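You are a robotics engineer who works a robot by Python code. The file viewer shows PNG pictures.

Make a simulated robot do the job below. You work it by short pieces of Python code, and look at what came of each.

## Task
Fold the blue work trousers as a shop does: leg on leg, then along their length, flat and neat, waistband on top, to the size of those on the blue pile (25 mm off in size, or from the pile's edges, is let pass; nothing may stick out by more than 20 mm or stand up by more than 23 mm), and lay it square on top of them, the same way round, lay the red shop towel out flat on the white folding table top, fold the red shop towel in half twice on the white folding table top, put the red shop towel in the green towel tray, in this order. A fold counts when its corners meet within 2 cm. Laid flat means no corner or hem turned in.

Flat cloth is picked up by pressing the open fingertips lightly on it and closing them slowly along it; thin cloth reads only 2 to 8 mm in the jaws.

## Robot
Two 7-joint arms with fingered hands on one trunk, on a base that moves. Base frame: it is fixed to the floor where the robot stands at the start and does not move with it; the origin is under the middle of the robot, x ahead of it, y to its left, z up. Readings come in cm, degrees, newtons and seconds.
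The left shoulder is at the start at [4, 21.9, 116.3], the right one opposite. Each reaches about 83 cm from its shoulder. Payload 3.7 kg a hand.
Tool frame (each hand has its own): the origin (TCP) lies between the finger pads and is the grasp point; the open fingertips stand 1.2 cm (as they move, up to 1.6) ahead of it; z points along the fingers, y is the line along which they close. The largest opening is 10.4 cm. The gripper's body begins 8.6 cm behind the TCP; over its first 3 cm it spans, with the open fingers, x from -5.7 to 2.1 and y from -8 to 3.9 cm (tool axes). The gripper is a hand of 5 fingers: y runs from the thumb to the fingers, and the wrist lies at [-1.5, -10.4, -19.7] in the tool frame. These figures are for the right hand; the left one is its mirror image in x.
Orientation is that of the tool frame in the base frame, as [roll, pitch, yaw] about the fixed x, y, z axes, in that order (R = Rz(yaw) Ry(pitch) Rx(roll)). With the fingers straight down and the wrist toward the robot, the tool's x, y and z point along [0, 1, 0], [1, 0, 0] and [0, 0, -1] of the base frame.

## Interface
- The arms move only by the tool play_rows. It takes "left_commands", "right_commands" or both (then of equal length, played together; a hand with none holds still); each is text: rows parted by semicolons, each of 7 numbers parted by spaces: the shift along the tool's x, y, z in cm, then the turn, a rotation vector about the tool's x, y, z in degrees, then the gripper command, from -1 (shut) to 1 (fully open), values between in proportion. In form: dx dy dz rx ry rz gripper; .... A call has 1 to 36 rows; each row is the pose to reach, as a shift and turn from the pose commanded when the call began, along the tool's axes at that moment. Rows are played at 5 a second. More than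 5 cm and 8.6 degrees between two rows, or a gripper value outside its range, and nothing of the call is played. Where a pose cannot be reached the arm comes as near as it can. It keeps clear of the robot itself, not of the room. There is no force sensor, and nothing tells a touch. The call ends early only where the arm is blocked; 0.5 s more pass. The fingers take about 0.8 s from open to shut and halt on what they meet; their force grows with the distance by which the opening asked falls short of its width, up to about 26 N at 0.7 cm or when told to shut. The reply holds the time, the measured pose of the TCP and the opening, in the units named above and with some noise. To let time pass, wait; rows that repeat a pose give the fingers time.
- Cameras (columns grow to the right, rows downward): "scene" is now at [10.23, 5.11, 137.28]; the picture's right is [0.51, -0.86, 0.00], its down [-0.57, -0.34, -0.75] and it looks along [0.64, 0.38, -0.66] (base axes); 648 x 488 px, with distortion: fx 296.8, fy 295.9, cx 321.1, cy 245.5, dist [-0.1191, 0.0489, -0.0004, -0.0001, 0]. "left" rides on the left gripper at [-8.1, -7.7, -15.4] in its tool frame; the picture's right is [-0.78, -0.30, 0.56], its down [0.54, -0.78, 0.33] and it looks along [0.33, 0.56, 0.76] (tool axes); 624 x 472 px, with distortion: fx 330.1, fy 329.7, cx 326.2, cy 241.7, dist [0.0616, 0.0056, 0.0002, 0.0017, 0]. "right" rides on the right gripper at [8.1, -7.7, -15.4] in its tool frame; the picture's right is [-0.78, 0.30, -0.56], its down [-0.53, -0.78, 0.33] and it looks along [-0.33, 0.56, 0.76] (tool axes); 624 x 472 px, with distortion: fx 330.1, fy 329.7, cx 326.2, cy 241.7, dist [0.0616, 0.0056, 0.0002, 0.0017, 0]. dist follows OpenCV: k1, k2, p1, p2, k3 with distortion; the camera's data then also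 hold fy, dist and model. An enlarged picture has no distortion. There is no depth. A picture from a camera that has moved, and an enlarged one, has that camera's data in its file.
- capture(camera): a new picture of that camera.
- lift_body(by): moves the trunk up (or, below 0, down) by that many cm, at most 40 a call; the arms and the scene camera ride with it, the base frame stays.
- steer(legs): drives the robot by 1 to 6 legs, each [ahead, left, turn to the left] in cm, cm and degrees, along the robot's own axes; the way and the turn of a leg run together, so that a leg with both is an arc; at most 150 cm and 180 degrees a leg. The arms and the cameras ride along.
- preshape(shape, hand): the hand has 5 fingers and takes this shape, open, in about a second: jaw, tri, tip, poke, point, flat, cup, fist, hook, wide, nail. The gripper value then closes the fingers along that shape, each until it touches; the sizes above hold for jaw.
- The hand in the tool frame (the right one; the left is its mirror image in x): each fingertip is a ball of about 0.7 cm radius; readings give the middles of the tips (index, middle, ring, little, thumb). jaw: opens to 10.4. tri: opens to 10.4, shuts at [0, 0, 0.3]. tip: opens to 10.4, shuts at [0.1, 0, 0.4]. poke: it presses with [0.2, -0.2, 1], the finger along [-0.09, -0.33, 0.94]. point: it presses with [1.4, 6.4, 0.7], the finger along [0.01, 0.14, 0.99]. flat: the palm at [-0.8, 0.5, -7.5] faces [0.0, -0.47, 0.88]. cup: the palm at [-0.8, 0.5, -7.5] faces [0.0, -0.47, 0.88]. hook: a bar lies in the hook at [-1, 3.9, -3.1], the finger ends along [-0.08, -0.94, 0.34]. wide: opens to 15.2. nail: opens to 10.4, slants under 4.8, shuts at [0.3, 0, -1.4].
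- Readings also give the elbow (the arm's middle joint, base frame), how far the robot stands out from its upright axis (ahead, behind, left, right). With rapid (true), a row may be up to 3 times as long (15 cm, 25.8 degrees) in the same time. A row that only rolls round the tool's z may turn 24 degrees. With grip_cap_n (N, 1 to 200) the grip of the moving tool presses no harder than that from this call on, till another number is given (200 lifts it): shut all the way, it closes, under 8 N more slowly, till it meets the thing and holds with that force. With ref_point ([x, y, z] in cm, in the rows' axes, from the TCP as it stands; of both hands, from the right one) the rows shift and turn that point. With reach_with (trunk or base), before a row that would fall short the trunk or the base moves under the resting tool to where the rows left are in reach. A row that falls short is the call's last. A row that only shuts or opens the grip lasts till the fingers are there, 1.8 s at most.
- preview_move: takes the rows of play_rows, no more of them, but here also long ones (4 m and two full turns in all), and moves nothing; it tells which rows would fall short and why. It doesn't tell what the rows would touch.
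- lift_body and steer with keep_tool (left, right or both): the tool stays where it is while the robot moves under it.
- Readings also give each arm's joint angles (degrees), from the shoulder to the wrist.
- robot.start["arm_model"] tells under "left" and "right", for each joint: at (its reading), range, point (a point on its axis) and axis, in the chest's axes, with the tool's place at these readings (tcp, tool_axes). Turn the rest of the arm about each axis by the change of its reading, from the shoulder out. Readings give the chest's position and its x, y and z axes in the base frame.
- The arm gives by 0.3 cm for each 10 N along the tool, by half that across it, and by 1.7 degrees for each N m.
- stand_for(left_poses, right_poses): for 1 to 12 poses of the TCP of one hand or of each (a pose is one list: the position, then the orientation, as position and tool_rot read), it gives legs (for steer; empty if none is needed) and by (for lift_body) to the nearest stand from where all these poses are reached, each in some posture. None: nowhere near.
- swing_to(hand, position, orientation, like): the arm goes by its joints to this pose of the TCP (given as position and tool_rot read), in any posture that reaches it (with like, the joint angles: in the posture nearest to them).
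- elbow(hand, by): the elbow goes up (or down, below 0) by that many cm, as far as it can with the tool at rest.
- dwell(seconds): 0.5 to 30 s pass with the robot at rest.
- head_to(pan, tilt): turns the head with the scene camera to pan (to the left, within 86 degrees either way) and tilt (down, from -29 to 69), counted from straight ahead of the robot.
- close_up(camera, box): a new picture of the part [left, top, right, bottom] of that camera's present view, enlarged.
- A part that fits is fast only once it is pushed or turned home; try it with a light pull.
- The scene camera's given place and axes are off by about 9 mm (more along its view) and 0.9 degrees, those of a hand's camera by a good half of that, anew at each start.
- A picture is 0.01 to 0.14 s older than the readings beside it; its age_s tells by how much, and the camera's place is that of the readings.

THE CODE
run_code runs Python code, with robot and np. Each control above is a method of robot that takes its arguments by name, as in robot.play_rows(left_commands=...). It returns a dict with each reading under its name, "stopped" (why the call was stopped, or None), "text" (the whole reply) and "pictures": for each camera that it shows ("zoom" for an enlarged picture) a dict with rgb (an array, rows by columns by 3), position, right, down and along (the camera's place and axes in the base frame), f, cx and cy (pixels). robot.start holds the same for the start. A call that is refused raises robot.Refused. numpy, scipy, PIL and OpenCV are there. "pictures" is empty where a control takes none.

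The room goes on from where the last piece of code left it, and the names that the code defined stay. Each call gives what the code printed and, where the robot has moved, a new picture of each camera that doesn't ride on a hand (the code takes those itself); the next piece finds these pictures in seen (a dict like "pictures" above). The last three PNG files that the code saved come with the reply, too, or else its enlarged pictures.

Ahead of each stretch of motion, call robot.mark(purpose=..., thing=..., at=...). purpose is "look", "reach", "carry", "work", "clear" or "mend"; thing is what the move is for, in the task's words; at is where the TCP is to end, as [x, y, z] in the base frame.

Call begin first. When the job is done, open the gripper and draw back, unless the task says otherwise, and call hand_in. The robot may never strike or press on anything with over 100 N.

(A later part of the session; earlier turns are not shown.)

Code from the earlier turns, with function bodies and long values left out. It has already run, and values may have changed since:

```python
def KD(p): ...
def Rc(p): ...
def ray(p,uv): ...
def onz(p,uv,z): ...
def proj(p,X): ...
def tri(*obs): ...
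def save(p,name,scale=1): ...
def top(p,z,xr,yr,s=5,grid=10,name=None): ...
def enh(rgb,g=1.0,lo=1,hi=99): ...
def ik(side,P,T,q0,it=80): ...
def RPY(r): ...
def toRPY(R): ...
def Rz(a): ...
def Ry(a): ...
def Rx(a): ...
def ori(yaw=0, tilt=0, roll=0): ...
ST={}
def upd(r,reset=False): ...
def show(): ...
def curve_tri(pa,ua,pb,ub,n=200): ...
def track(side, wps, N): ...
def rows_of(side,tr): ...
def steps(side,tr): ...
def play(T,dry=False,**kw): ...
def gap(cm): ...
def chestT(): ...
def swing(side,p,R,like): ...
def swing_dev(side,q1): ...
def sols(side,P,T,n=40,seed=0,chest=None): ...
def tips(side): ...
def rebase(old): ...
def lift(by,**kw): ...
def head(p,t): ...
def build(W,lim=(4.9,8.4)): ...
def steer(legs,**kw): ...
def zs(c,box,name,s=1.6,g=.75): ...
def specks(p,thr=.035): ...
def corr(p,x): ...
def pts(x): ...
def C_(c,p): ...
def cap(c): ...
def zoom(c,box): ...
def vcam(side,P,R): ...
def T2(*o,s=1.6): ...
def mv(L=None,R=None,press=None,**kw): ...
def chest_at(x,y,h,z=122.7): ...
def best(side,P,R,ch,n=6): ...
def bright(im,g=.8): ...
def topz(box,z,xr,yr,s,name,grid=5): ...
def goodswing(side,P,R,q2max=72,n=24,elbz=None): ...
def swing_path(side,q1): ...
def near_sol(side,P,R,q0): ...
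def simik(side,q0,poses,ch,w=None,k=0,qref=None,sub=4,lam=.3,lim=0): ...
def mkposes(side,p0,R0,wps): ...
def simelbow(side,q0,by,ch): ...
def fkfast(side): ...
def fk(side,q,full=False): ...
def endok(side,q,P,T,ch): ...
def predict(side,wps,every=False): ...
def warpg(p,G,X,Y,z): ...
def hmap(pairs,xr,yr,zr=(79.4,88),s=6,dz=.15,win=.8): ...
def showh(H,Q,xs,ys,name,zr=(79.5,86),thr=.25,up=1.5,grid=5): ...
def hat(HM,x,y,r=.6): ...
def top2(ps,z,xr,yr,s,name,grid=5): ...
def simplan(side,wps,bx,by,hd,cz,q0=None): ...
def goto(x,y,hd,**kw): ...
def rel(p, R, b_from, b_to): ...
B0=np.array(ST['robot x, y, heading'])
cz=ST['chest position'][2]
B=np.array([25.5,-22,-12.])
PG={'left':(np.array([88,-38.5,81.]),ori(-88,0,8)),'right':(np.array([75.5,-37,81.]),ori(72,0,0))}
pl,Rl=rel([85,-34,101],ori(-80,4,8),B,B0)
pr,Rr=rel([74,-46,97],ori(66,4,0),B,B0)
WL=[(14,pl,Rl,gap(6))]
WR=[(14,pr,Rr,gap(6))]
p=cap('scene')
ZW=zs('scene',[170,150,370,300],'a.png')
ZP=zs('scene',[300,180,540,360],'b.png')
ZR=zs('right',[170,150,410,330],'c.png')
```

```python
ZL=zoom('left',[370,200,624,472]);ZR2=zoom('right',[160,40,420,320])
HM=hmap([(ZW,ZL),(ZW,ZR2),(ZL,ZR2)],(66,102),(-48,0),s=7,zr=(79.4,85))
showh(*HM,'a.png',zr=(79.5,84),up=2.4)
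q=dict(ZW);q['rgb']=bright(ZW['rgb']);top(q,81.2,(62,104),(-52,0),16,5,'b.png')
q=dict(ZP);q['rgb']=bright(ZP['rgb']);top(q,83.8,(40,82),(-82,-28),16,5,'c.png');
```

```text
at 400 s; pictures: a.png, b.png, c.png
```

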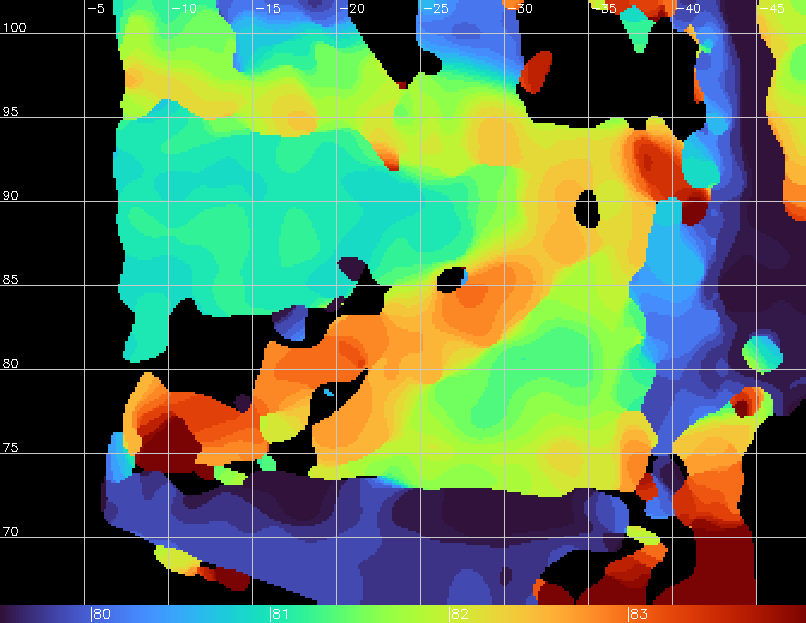

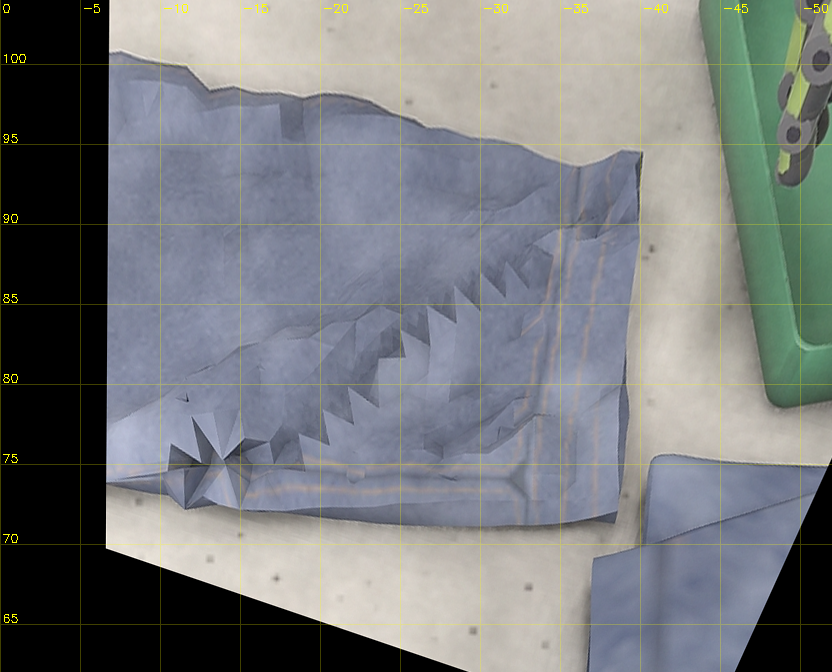

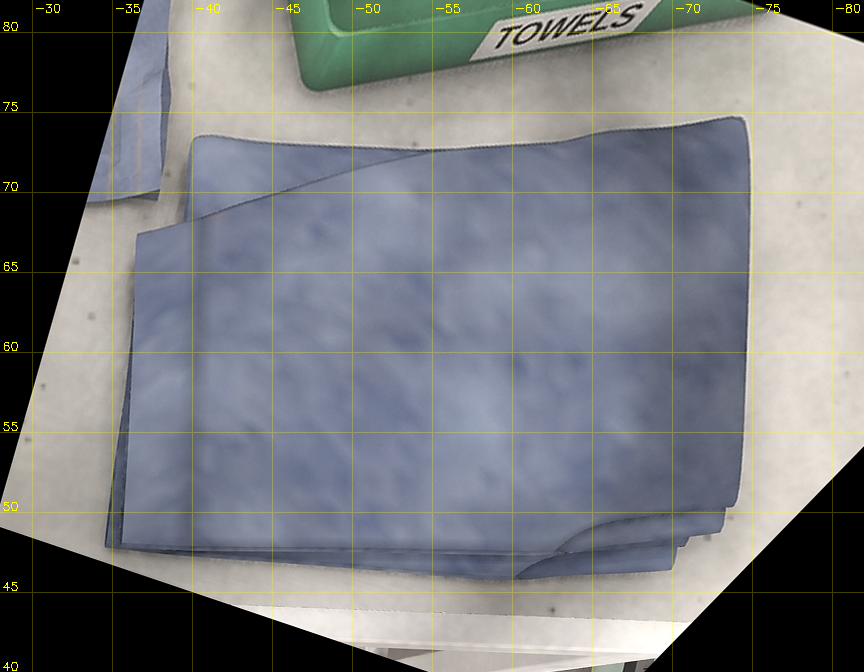

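```python
ims=[]
for p in (ZR,ZL,ZW):
    q=dict(p);q['rgb']=bright(p['rgb']);ims.append(top(q,80.3,(66,100),(-48,-28),18,2))
save(np.hstack(ims),'a.png')
```

```text
at 400 s; pictures: a.png
```

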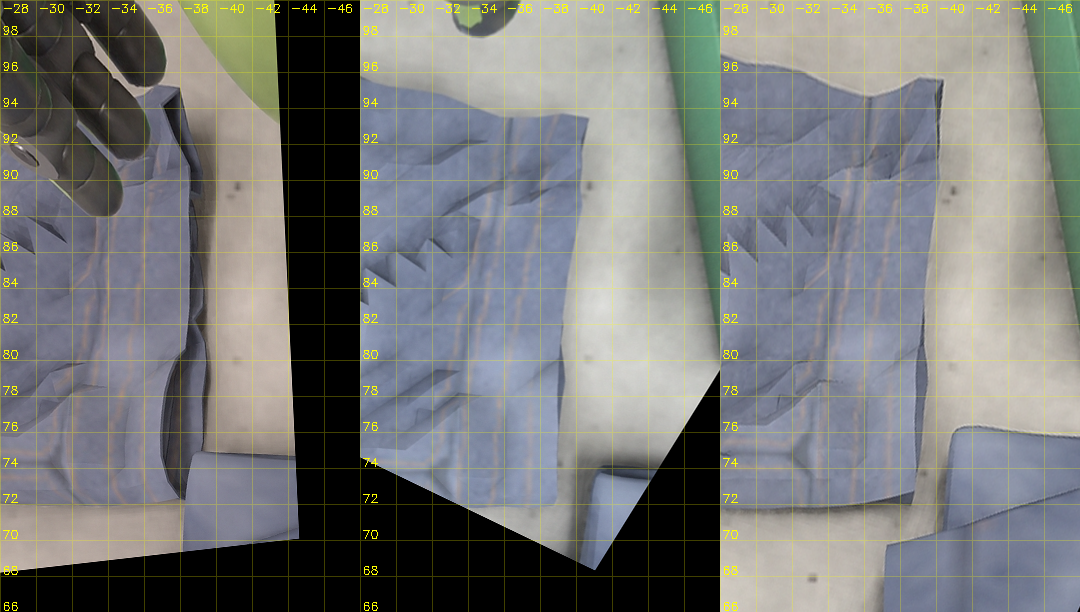

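```python
zs('right',[270,250,390,340],'a.png',g=.6);zs('right',[190,230,310,320],'b.png',g=.6);zs('scene',[270,170,340,222],'c.png',g=.6);
```

```text
at 400 s; pictures: a.png, b.png, c.png
```

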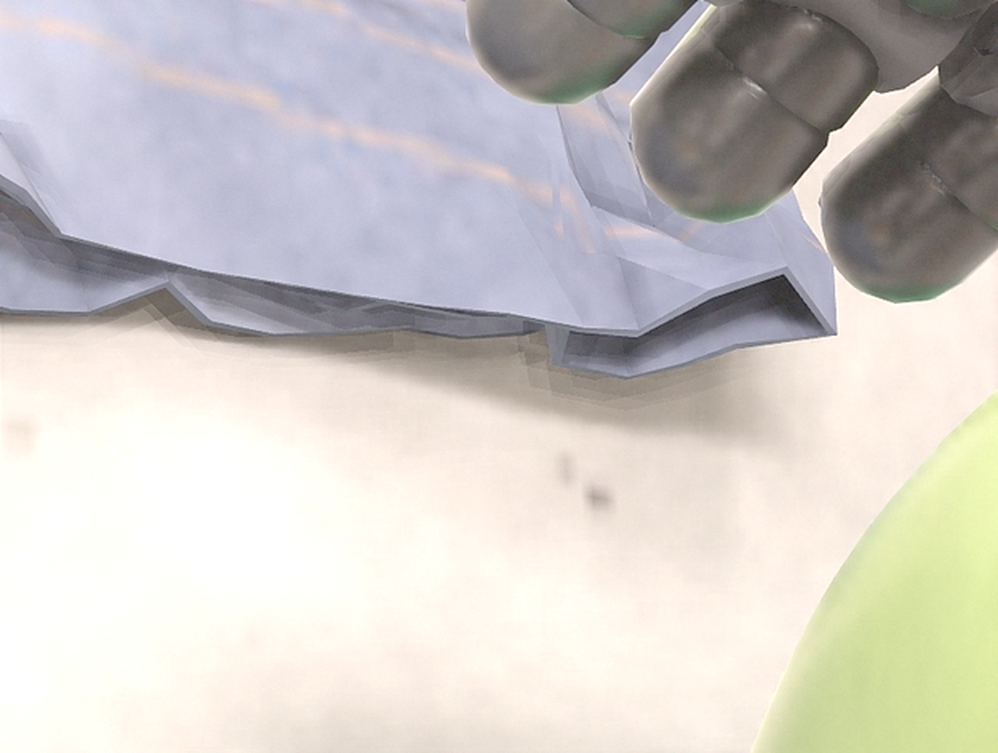

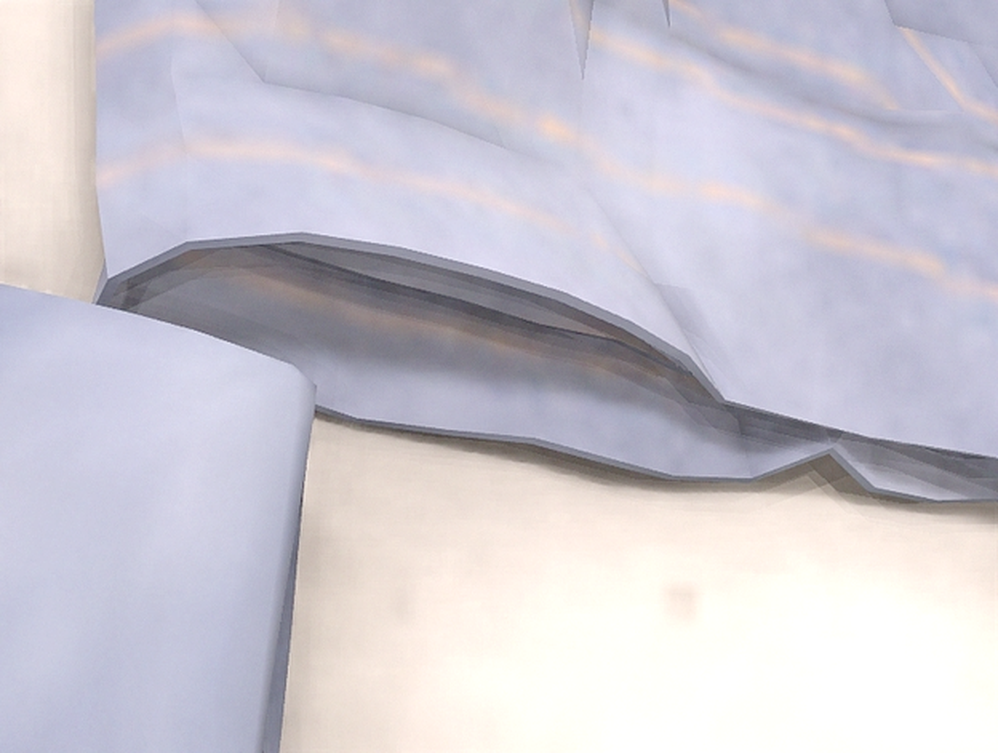

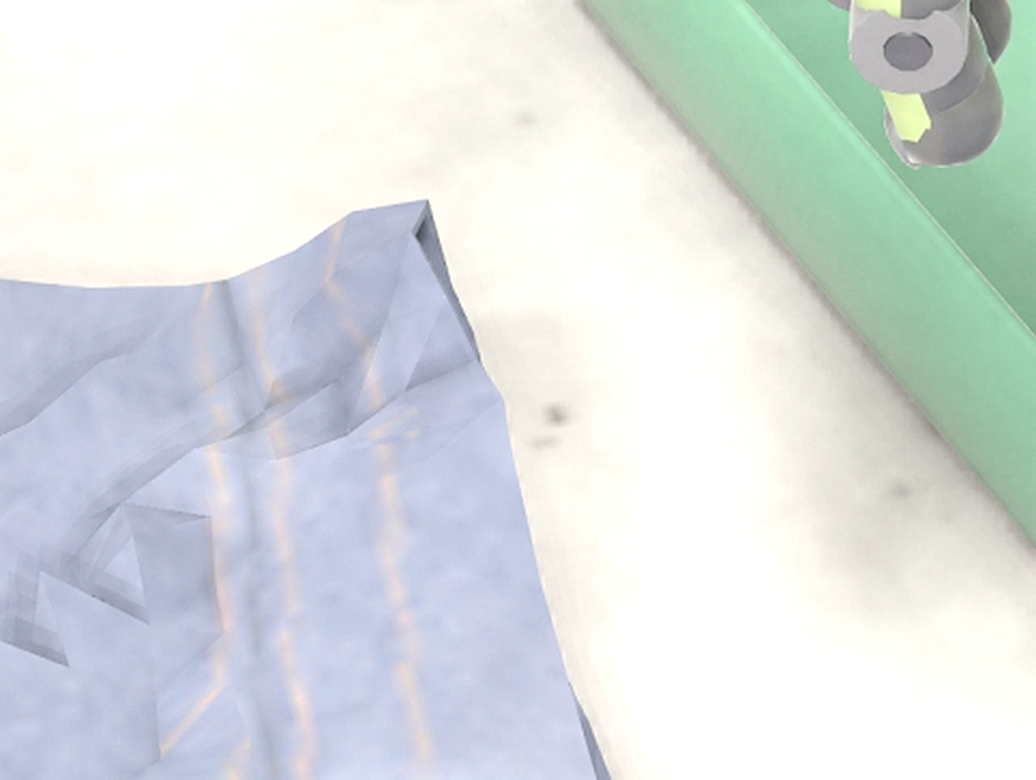

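```python
RL=ori(-90,-6,3);RR=ori(80,6,-5)
WL=[(4,[87.3,-36.5,91],ori(-87,-2,5),gap(6)),(7,[87.8,-37.0,84.8],RL,gap(6))]
WR=[(4,[76.6,-39.5,90],ori(75,5,-3),gap(6)),(7,[77.2,-37.0,84.8],RR,gap(6))]
bs=(*ST['robot x, y, heading'],ST['chest position'][2])
print(simplan('left',WL+[(10,[87.8,-37,80.9],RL,0)],*bs)[:3],simplan('right',WR+[(10,[77.2,-37,80.9],RR,0)],*bs)[:3])
mv(L=WL+[(10,[87.8,-37,80.9],RL,0)],R=WR+[(10,[77.2,-37,80.9],RR,0)],dry=True);
```

```text
(0.0, array([ 76.,  14.,  65.,   9.,  59.,  49., 104.]), array([ 79.,  -9., -81.,  11., 105., -65., -68.])) (0.0, array([102.,  46.,  93.,  59.,  72.,  32., 114.]), array([ 56.,  23., -54.,  74.,  86., -70., -58.]))
{'left': (np.float64(3.43), np.float64(3.33)), 'right': (np.float64(3.27), np.float64(3.03))} 10
every row is in reach
left fingertips at the last pose, as now bent (base frame): [[87.3, -40.6, 80.1], [89.0, -40.6, 80.2], [90.6, -40.7, 80.7], [92.1, -41.1, 81.9], [87.9, -33.2, 81.0]]
right fingertips at the last pose, as now bent (base frame): [[77.3, -33.3, 80.8], [79.0, -33.6, 81.0], [80.6, -33.9, 81.5], [81.9, -34.1, 82.9], [76.6, -40.8, 80.2]]
at 400 s; pictures: scene
```

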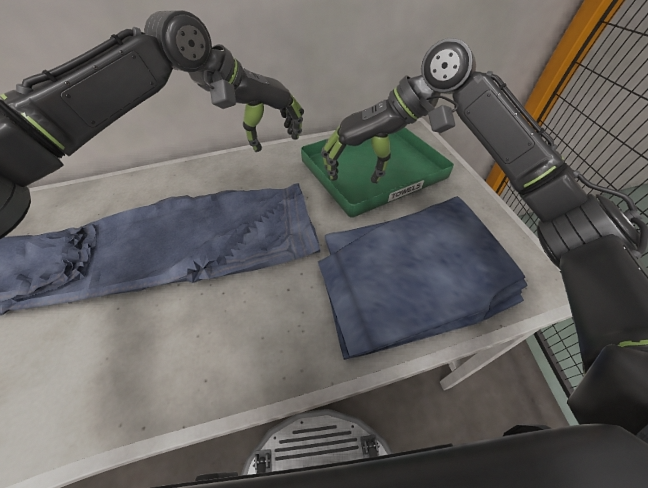

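```python
RL=ori(-89,-5,7);RR=ori(80,5,-7)
WL=[(4,[87.0,-36.5,91],ori(-86,-2,7),gap(6)),(7,[87.4,-37.1,84.8],RL,gap(6))]
WR=[(4,[76.6,-39.5,90],ori(75,5,-4),gap(6)),(7,[77.2,-37.1,84.8],RR,gap(6))]
print(simplan('left',WL+[(10,[87.4,-37,81],RL,0)],*bs)[:3])
mv(L=WL,R=WR);show();print(tips('left').round(1),tips('right').round(1))
zs('scene',[230,130,390,270],'a.png');save(cap('left'),'b.png',1.6);save(cap('right'),'c.png',1.6)
```

```text
(0.0, array([ 76.,  26.,  62.,  34.,  64.,  55., 118.]), array([ 78.,   3., -85.,  36., 100., -57., -54.]))
left [87.26, -37.25, 84.67] [-175.3, -6.8, 0.6] gap 5.99 q [81.5, 4.9, -83.7, 42.0, 98.8, -59.4, -48.7] elb [65.09, -7.71, 107.39] cmd [ 87.4 -37.1  84.8]
right [77.39, -37.18, 84.78] [175.1, 7.0, 169.6] gap 5.95 q [58.7, 24.2, -52.8, 79.8, 84.7, -72.7, -52.6] elb [48.33, -61.62, 97.28] cmd [ 77.2 -37.1  84.8]
t 402.0 base [25.59, -22.87, -11.4] chest [26.23, -22.94, 111.62] stopped None
[[ 86.8 -41.   84. ]
 [ 88.6 -40.8  84.1]
 [ 90.1 -40.9  84.7]
 [ 91.5 -41.3  86.1]
 [ 87.3 -33.5  84.6]] [[ 77.5 -33.4  84.6]
 [ 79.2 -33.7  84.8]
 [ 80.8 -34.   85.5]
 [ 82.1 -34.2  86.8]
 [ 76.8 -40.9  84.2]]
at 402 s; pictures: scene, a.png, b.png, c.png
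```

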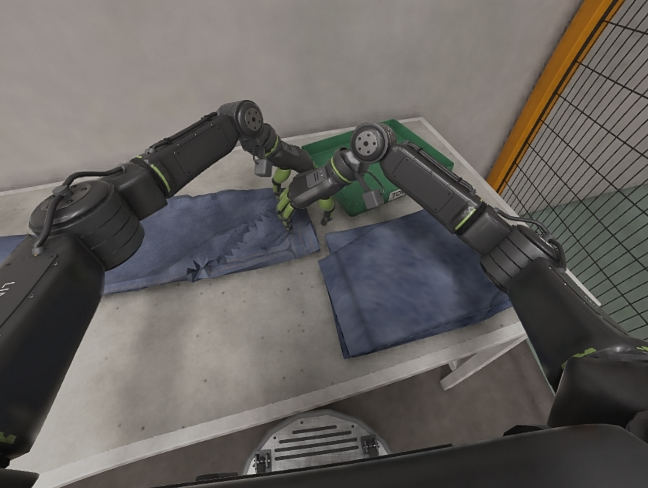

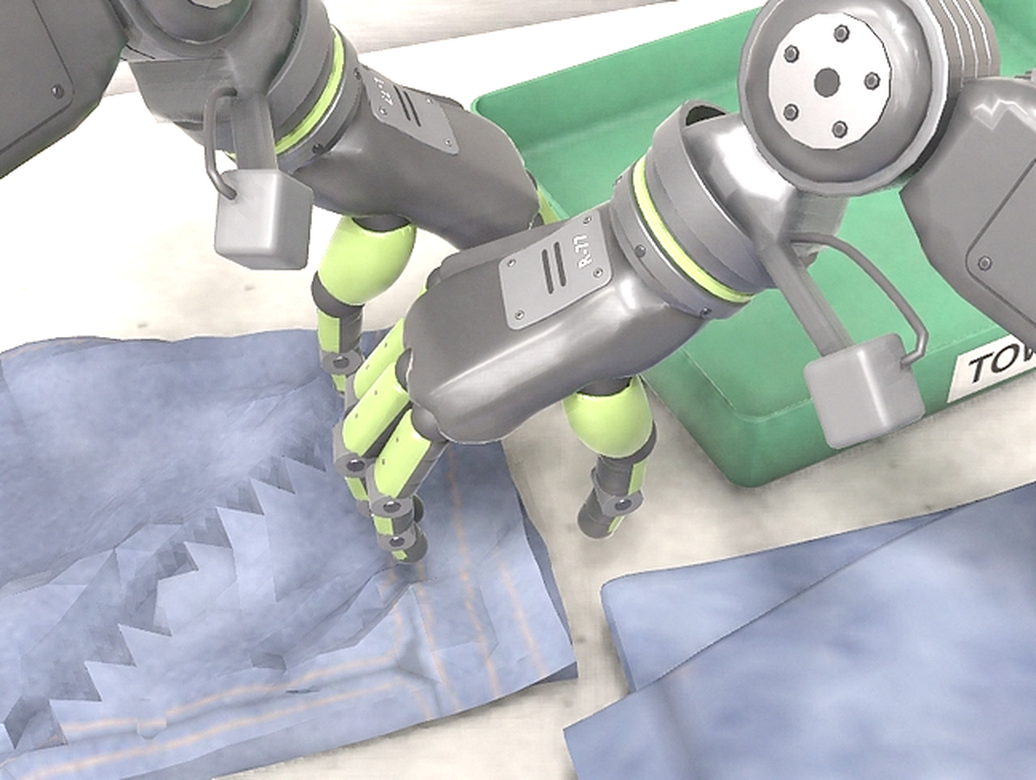

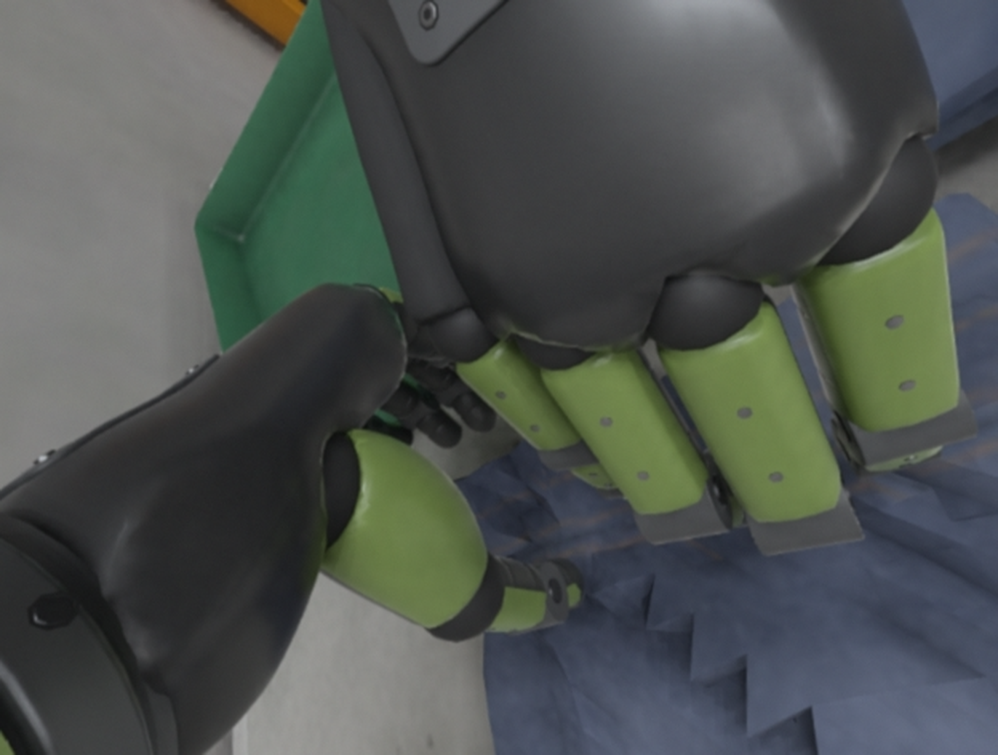

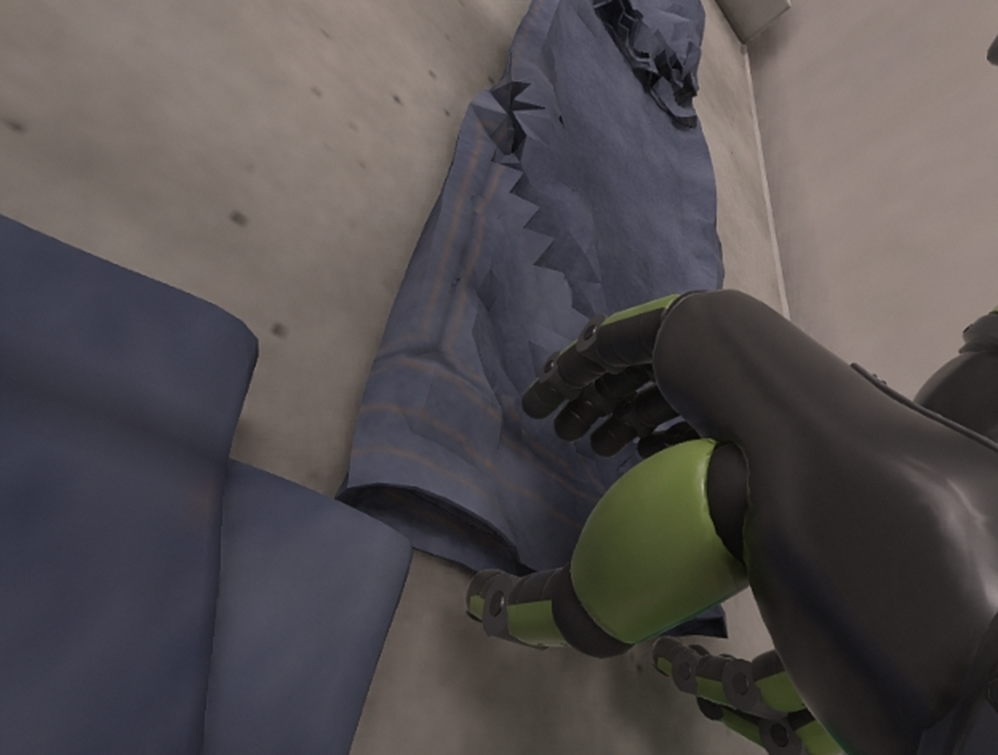

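```python
WL=[(3,[87.4,-37.1,81.15],RL,gap(6)),(4,[87.4,-37.1,81.15],RL,gap(6)),(12,[87.4,-35.8,81.0],RL,-1),(14,[87.4,-35.8,81.0],RL,-1)]
WR=[(3,[77.2,-37.1,81.05],RR,gap(6)),(4,[77.2,-37.1,81.05],RR,gap(6)),(12,[77.4,-35.8,80.95],RR,-1),(14,[77.4,-35.8,80.95],RR,-1)]
mv(L=WL,R=WR,press=True);show();print(tips('left').round(1),tips('right').round(1))
zs('scene',[250,170,370,270],'a.png');zs('left',[200,170,480,400],'b.png');zs('right',[190,200,470,420],'c.png');
```

```text
left [87.59, -35.65, 81.45] [-174.5, -7.4, -0.2] gap 0.89 q [78.0, 5.7, -83.2, 40.7, 97.5, -57.8, -52.4] elb [64.68, -7.33, 105.52] cmd [ 87.4 -35.8  81. ]
right [77.44, -35.64, 81.71] [174.6, 7.3, 169.3] gap 0.91 q [56.2, 22.5, -54.8, 77.5, 83.4, -68.5, -54.8] elb [48.31, -60.81, 96.09] cmd [ 77.4  -35.8   80.95]
t 406.0 base [25.59, -22.87, -11.4] chest [25.92, -23.03, 111.78] stopped None
[[ 86.9 -36.6  81. ]
 [ 88.9 -36.8  81. ]
 [ 90.4 -36.4  81.7]
 [ 91.7 -36.6  83. ]
 [ 87.5 -34.8  81.5]] [[ 77.4 -34.4  81.4]
 [ 78.8 -34.6  81.6]
 [ 80.3 -35.4  82.1]
 [ 81.6 -35.7  83.5]
 [ 77.5 -36.   81.7]]
at 406 s; pictures: scene, a.png, b.png, c.png
```

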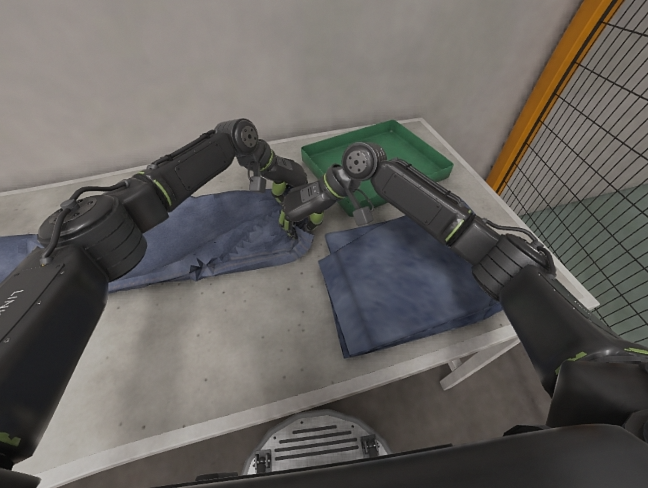

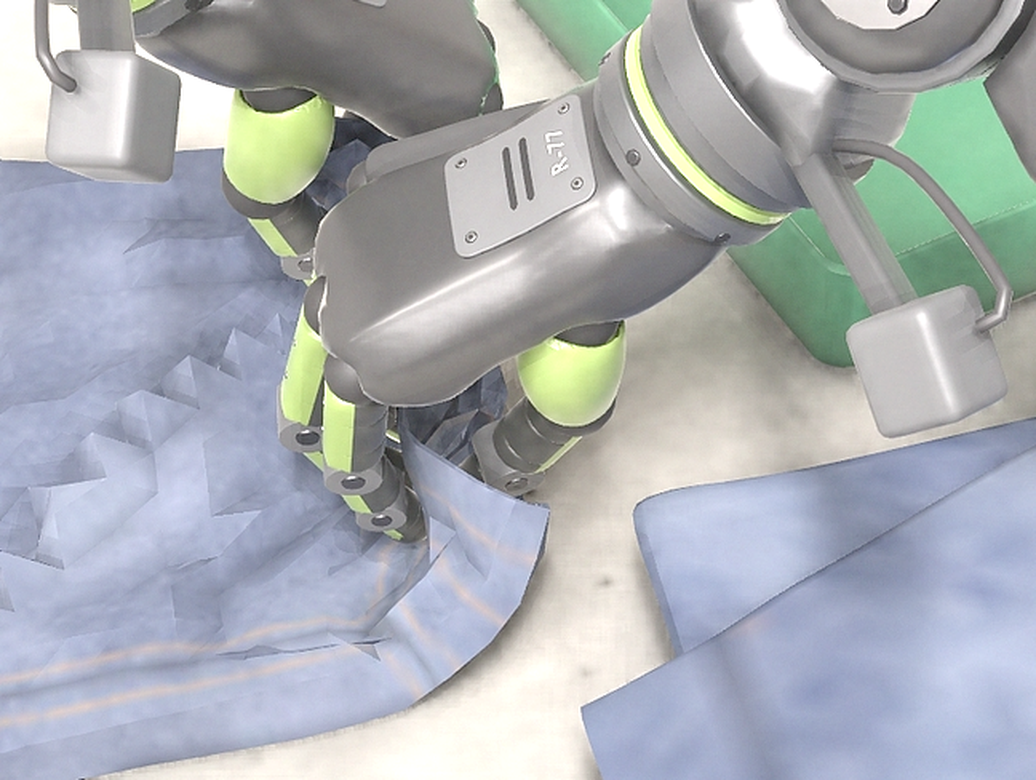

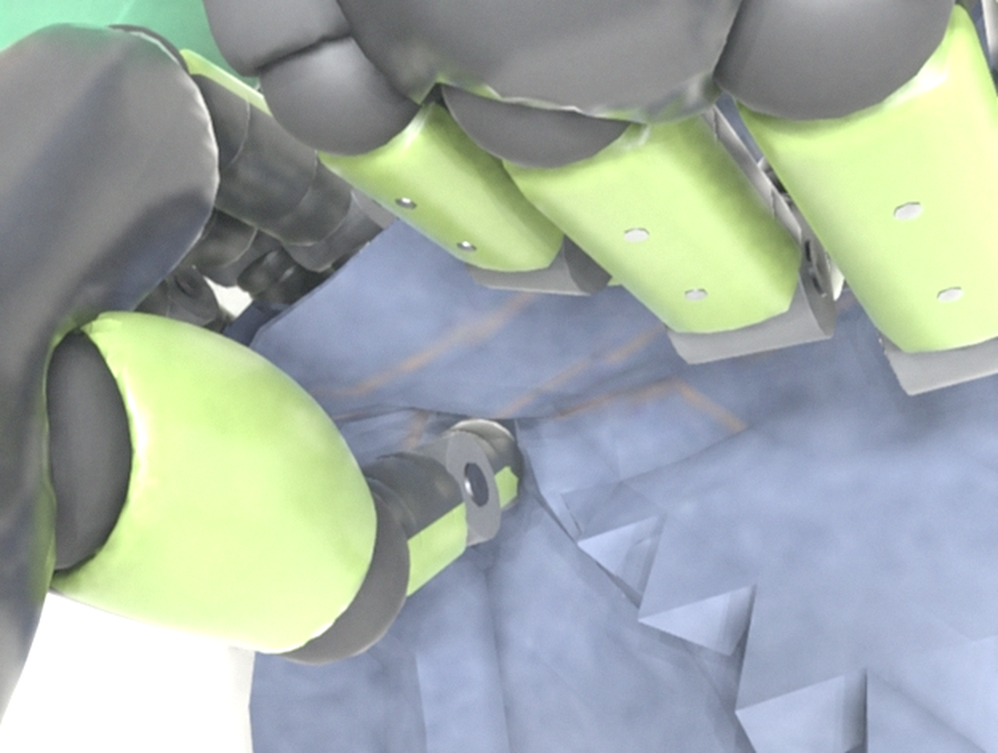

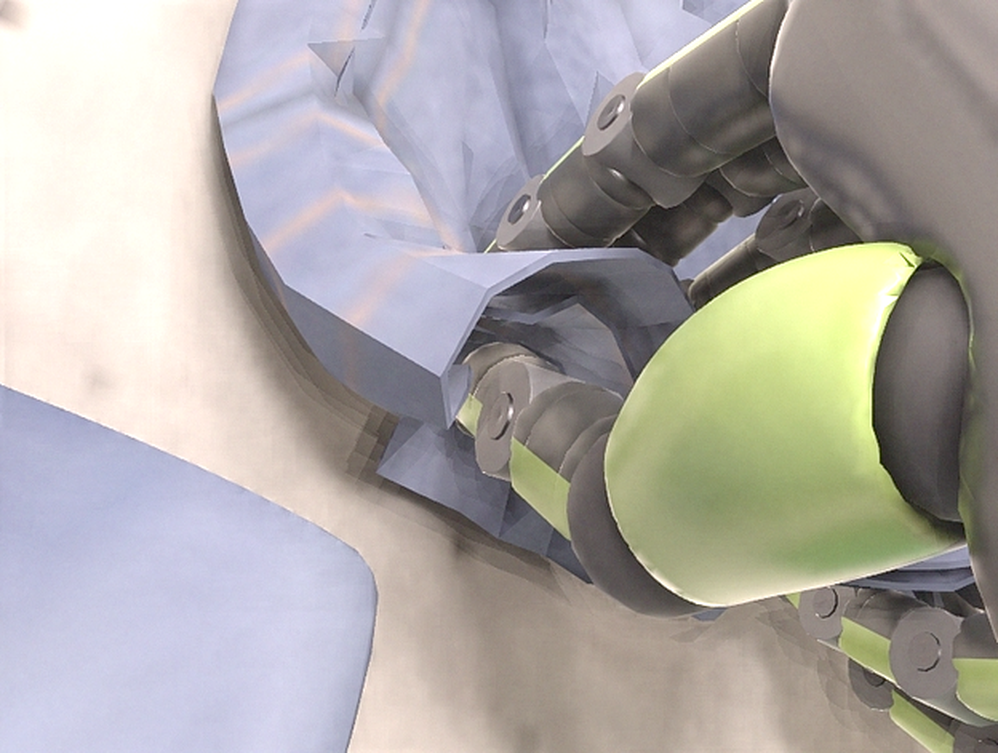

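```python
robot.mark(purpose='work',thing='blue work trousers',at=[87.4,-27,105])
mv(L=[(2,[87.4,-35.6,84],RL,-1),(5,[87.4,-33.5,92],ori(-88,2,8),-1)],R=[(2,[77.2,-35.6,84],RR,-1),(5,[77.2,-33.5,92],ori(78,2,-6),-1)]);show()
zs('scene',[180,110,380,290],'a.png');save(cap('left'),'b.png',1.6);zs('right',[110,130,510,472],'c.png');
```

```text
left [87.57, -33.29, 92.12] [178.2, -7.8, 2.2] gap 0.15 q [85.4, 18.1, -80.7, 58.8, 101.3, -59.4, -43.7] elb [65.76, -0.82, 109.67] cmd [ 87.4 -33.5  92. ]
right [77.26, -33.54, 92.05] [178.1, 6.1, 167.6] gap 0.51 q [67.1, 19.9, -54.0, 82.7, 82.4, -78.1, -38.9] elb [51.41, -60.23, 101.18] cmd [ 77.2 -33.5  92. ]
t 408.3 base [25.59, -22.87, -11.4] chest [26.28, -23.01, 111.85] stopped None
at 409 s; pictures: scene, a.png, b.png, c.png
```

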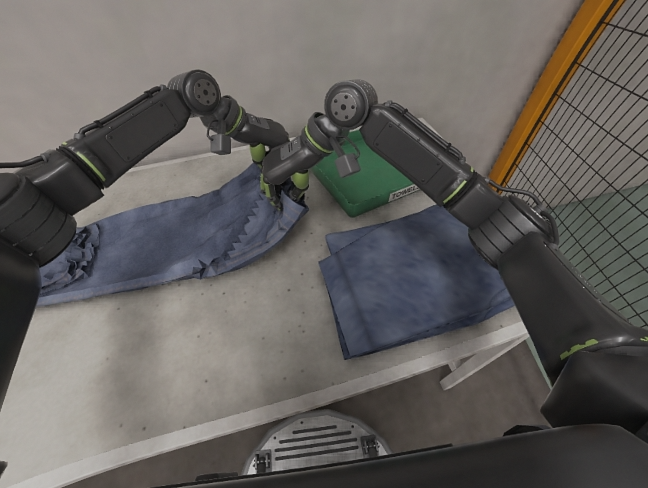

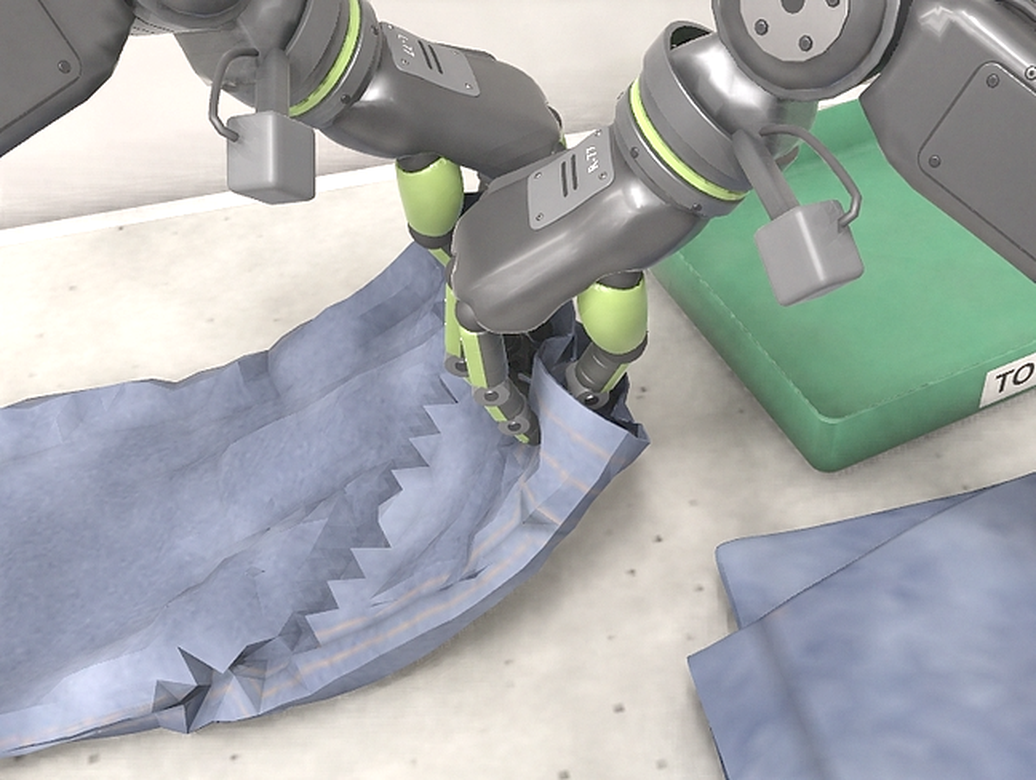

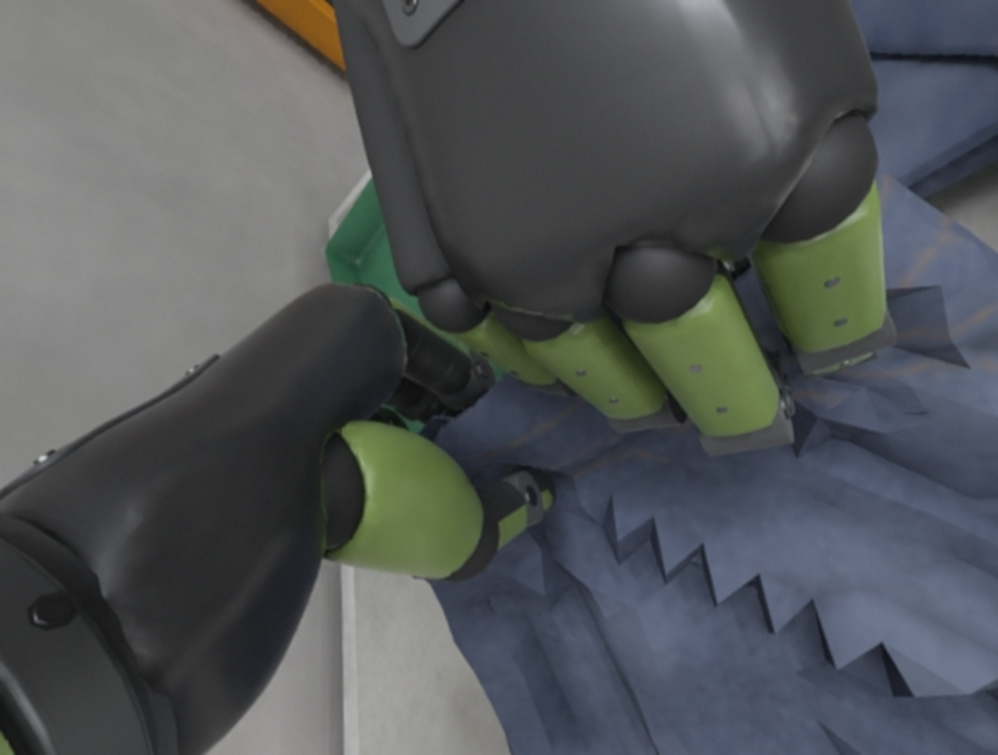

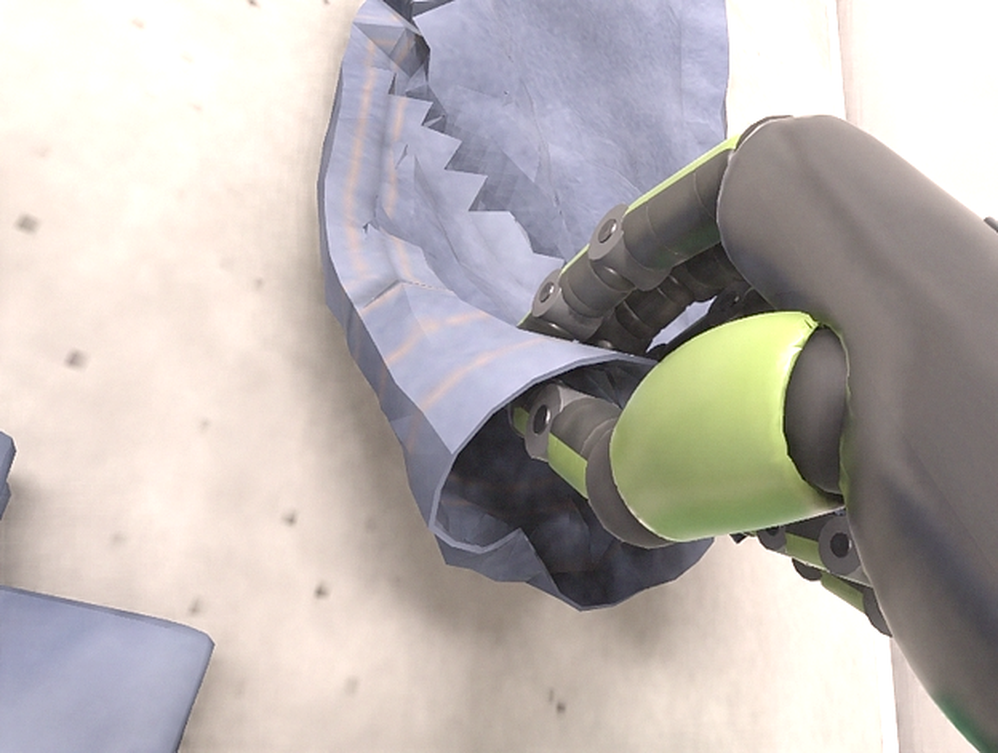

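```python
WL=[(6,[87.4,-24,103],ori(-88,12,9),-1)];WR=[(6,[77.2,-24,103],ori(76,-3,-5),-1)]
bs=(*ST['robot x, y, heading'],ST['chest position'][2])
for side,W,E in(('left',WL,(8,[87.4,32.5,87],ori(-88,30,9),-1)),('right',WR,(8,[77.2,32.5,87],ori(74,-10,-8),-1))):
    e,m,q,_=simplan(side,W,*bs);print(e,m,q,simplan(side,[E],bs[0],bs[1]+45.5,bs[2],bs[3],q)[:3])
robot.mark(purpose='work',thing='blue work trousers',at=[87.4,32.5,87])
mv(L=WL,R=WR)
goto(25.5,22.6,-11.4);show()
save(cap('scene'),'a.png',1.6);save(cap('left'),'b.png',1.6);save(cap('right'),'c.png',1.6)
```

```text
0.0 [ 81.  43.  67.  58.  53.  50. 124.] [ 89.  35. -71.  69. 111. -65. -48.] (0.0, array([82., 59., 76., 64., 32., 51., 85.]), array([ 57.,  48., -57.,  66., 132., -59., -87.]))
0.0 [ 86.  26.  91.  62.  82.  29. 135.] [ 84.   3. -56.  70.  82. -86. -26.] (0.0, array([ 87.,   9.,  76.,  55.,  83.,  30., 146.]), array([ 74., -14., -71.,  57.,  67., -72., -22.]))
left [87.31, 21.57, 102.82] [168.0, -9.2, 4.1] gap 0.0 q [89.2, 35.7, -72.0, 71.4, 110.5, -64.1, -46.9] elb [63.64, 54.8, 112.56] cmd [ 87.37  21.5  102.83]
right [77.16, 21.87, 102.9] [-177.1, 4.8, 166.9] gap 0.07 q [83.7, 3.4, -56.1, 72.1, 82.1, -86.2, -25.1] elb [56.63, -5.92, 109.91] cmd [ 77.14  21.62 103.02]
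t 413.6 base [25.64, 22.6, -11.1] chest [26.18, 22.48, 111.88] stopped None
at 414 s; pictures: scene, a.png, b.png, c.png
```

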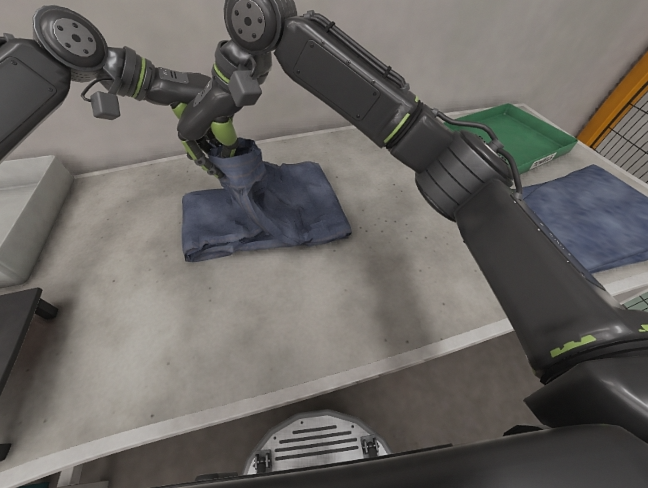

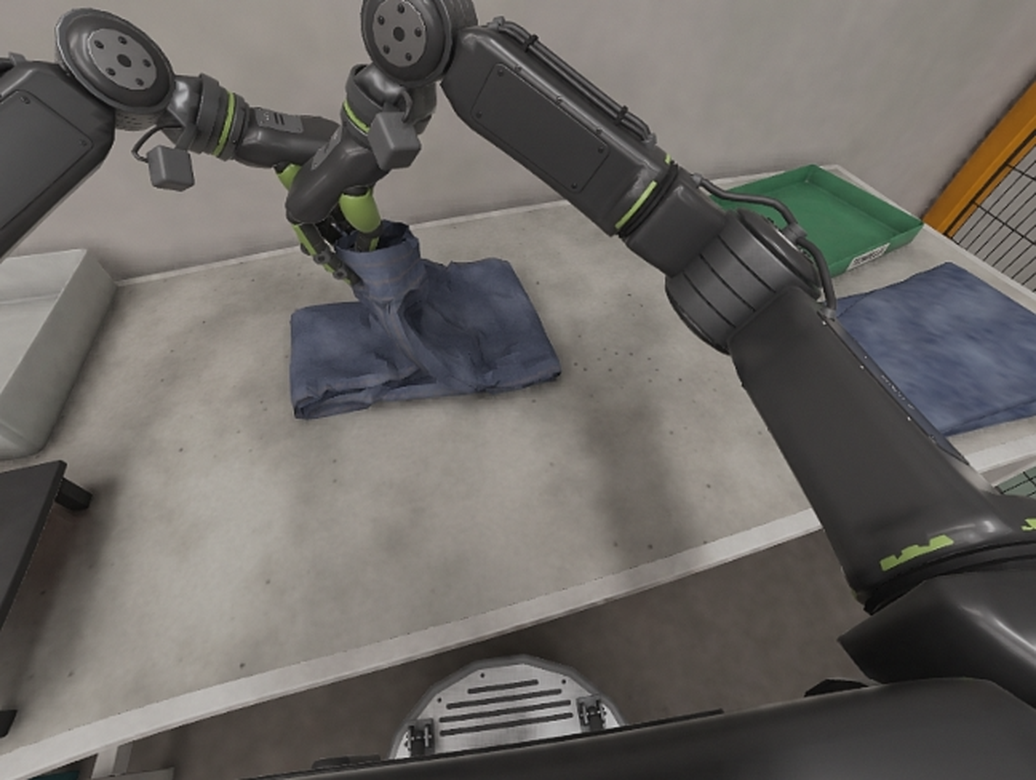

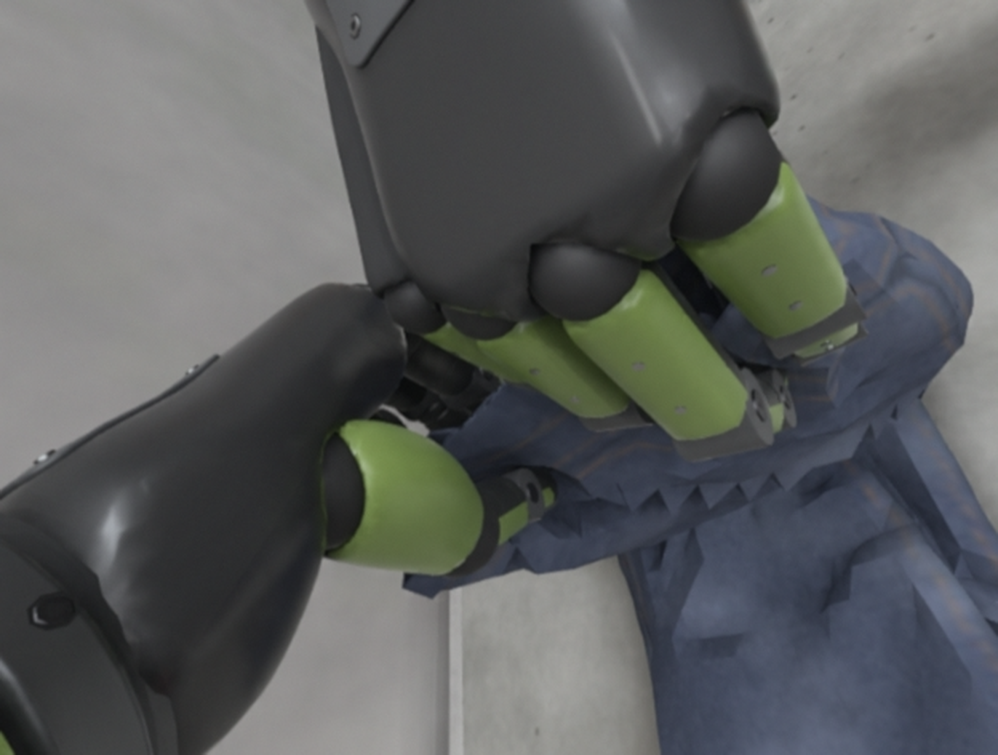

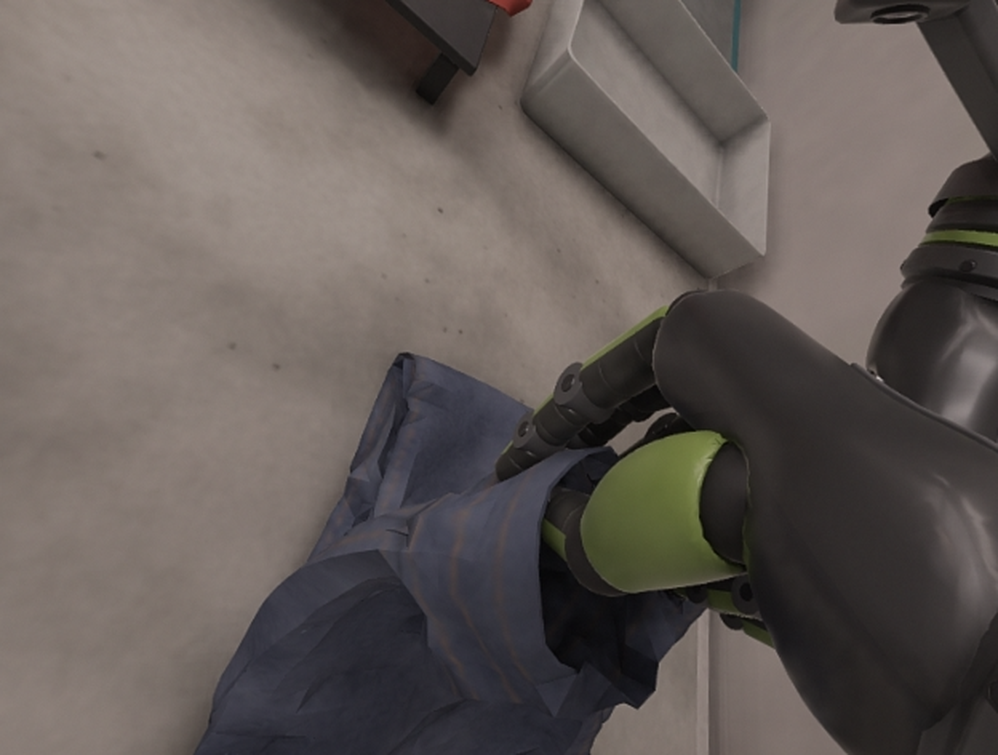

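```python
z=zs('scene',[170,120,370,275],'a.png')
q=dict(z);q['rgb']=bright(z['rgb']);top(q,81.2,(62,108),(-12,44),16,5,'b.png')
zs('right',[110,240,470,472],'c.png');
```

```text
at 414 s; pictures: a.png, b.png, c.png
```

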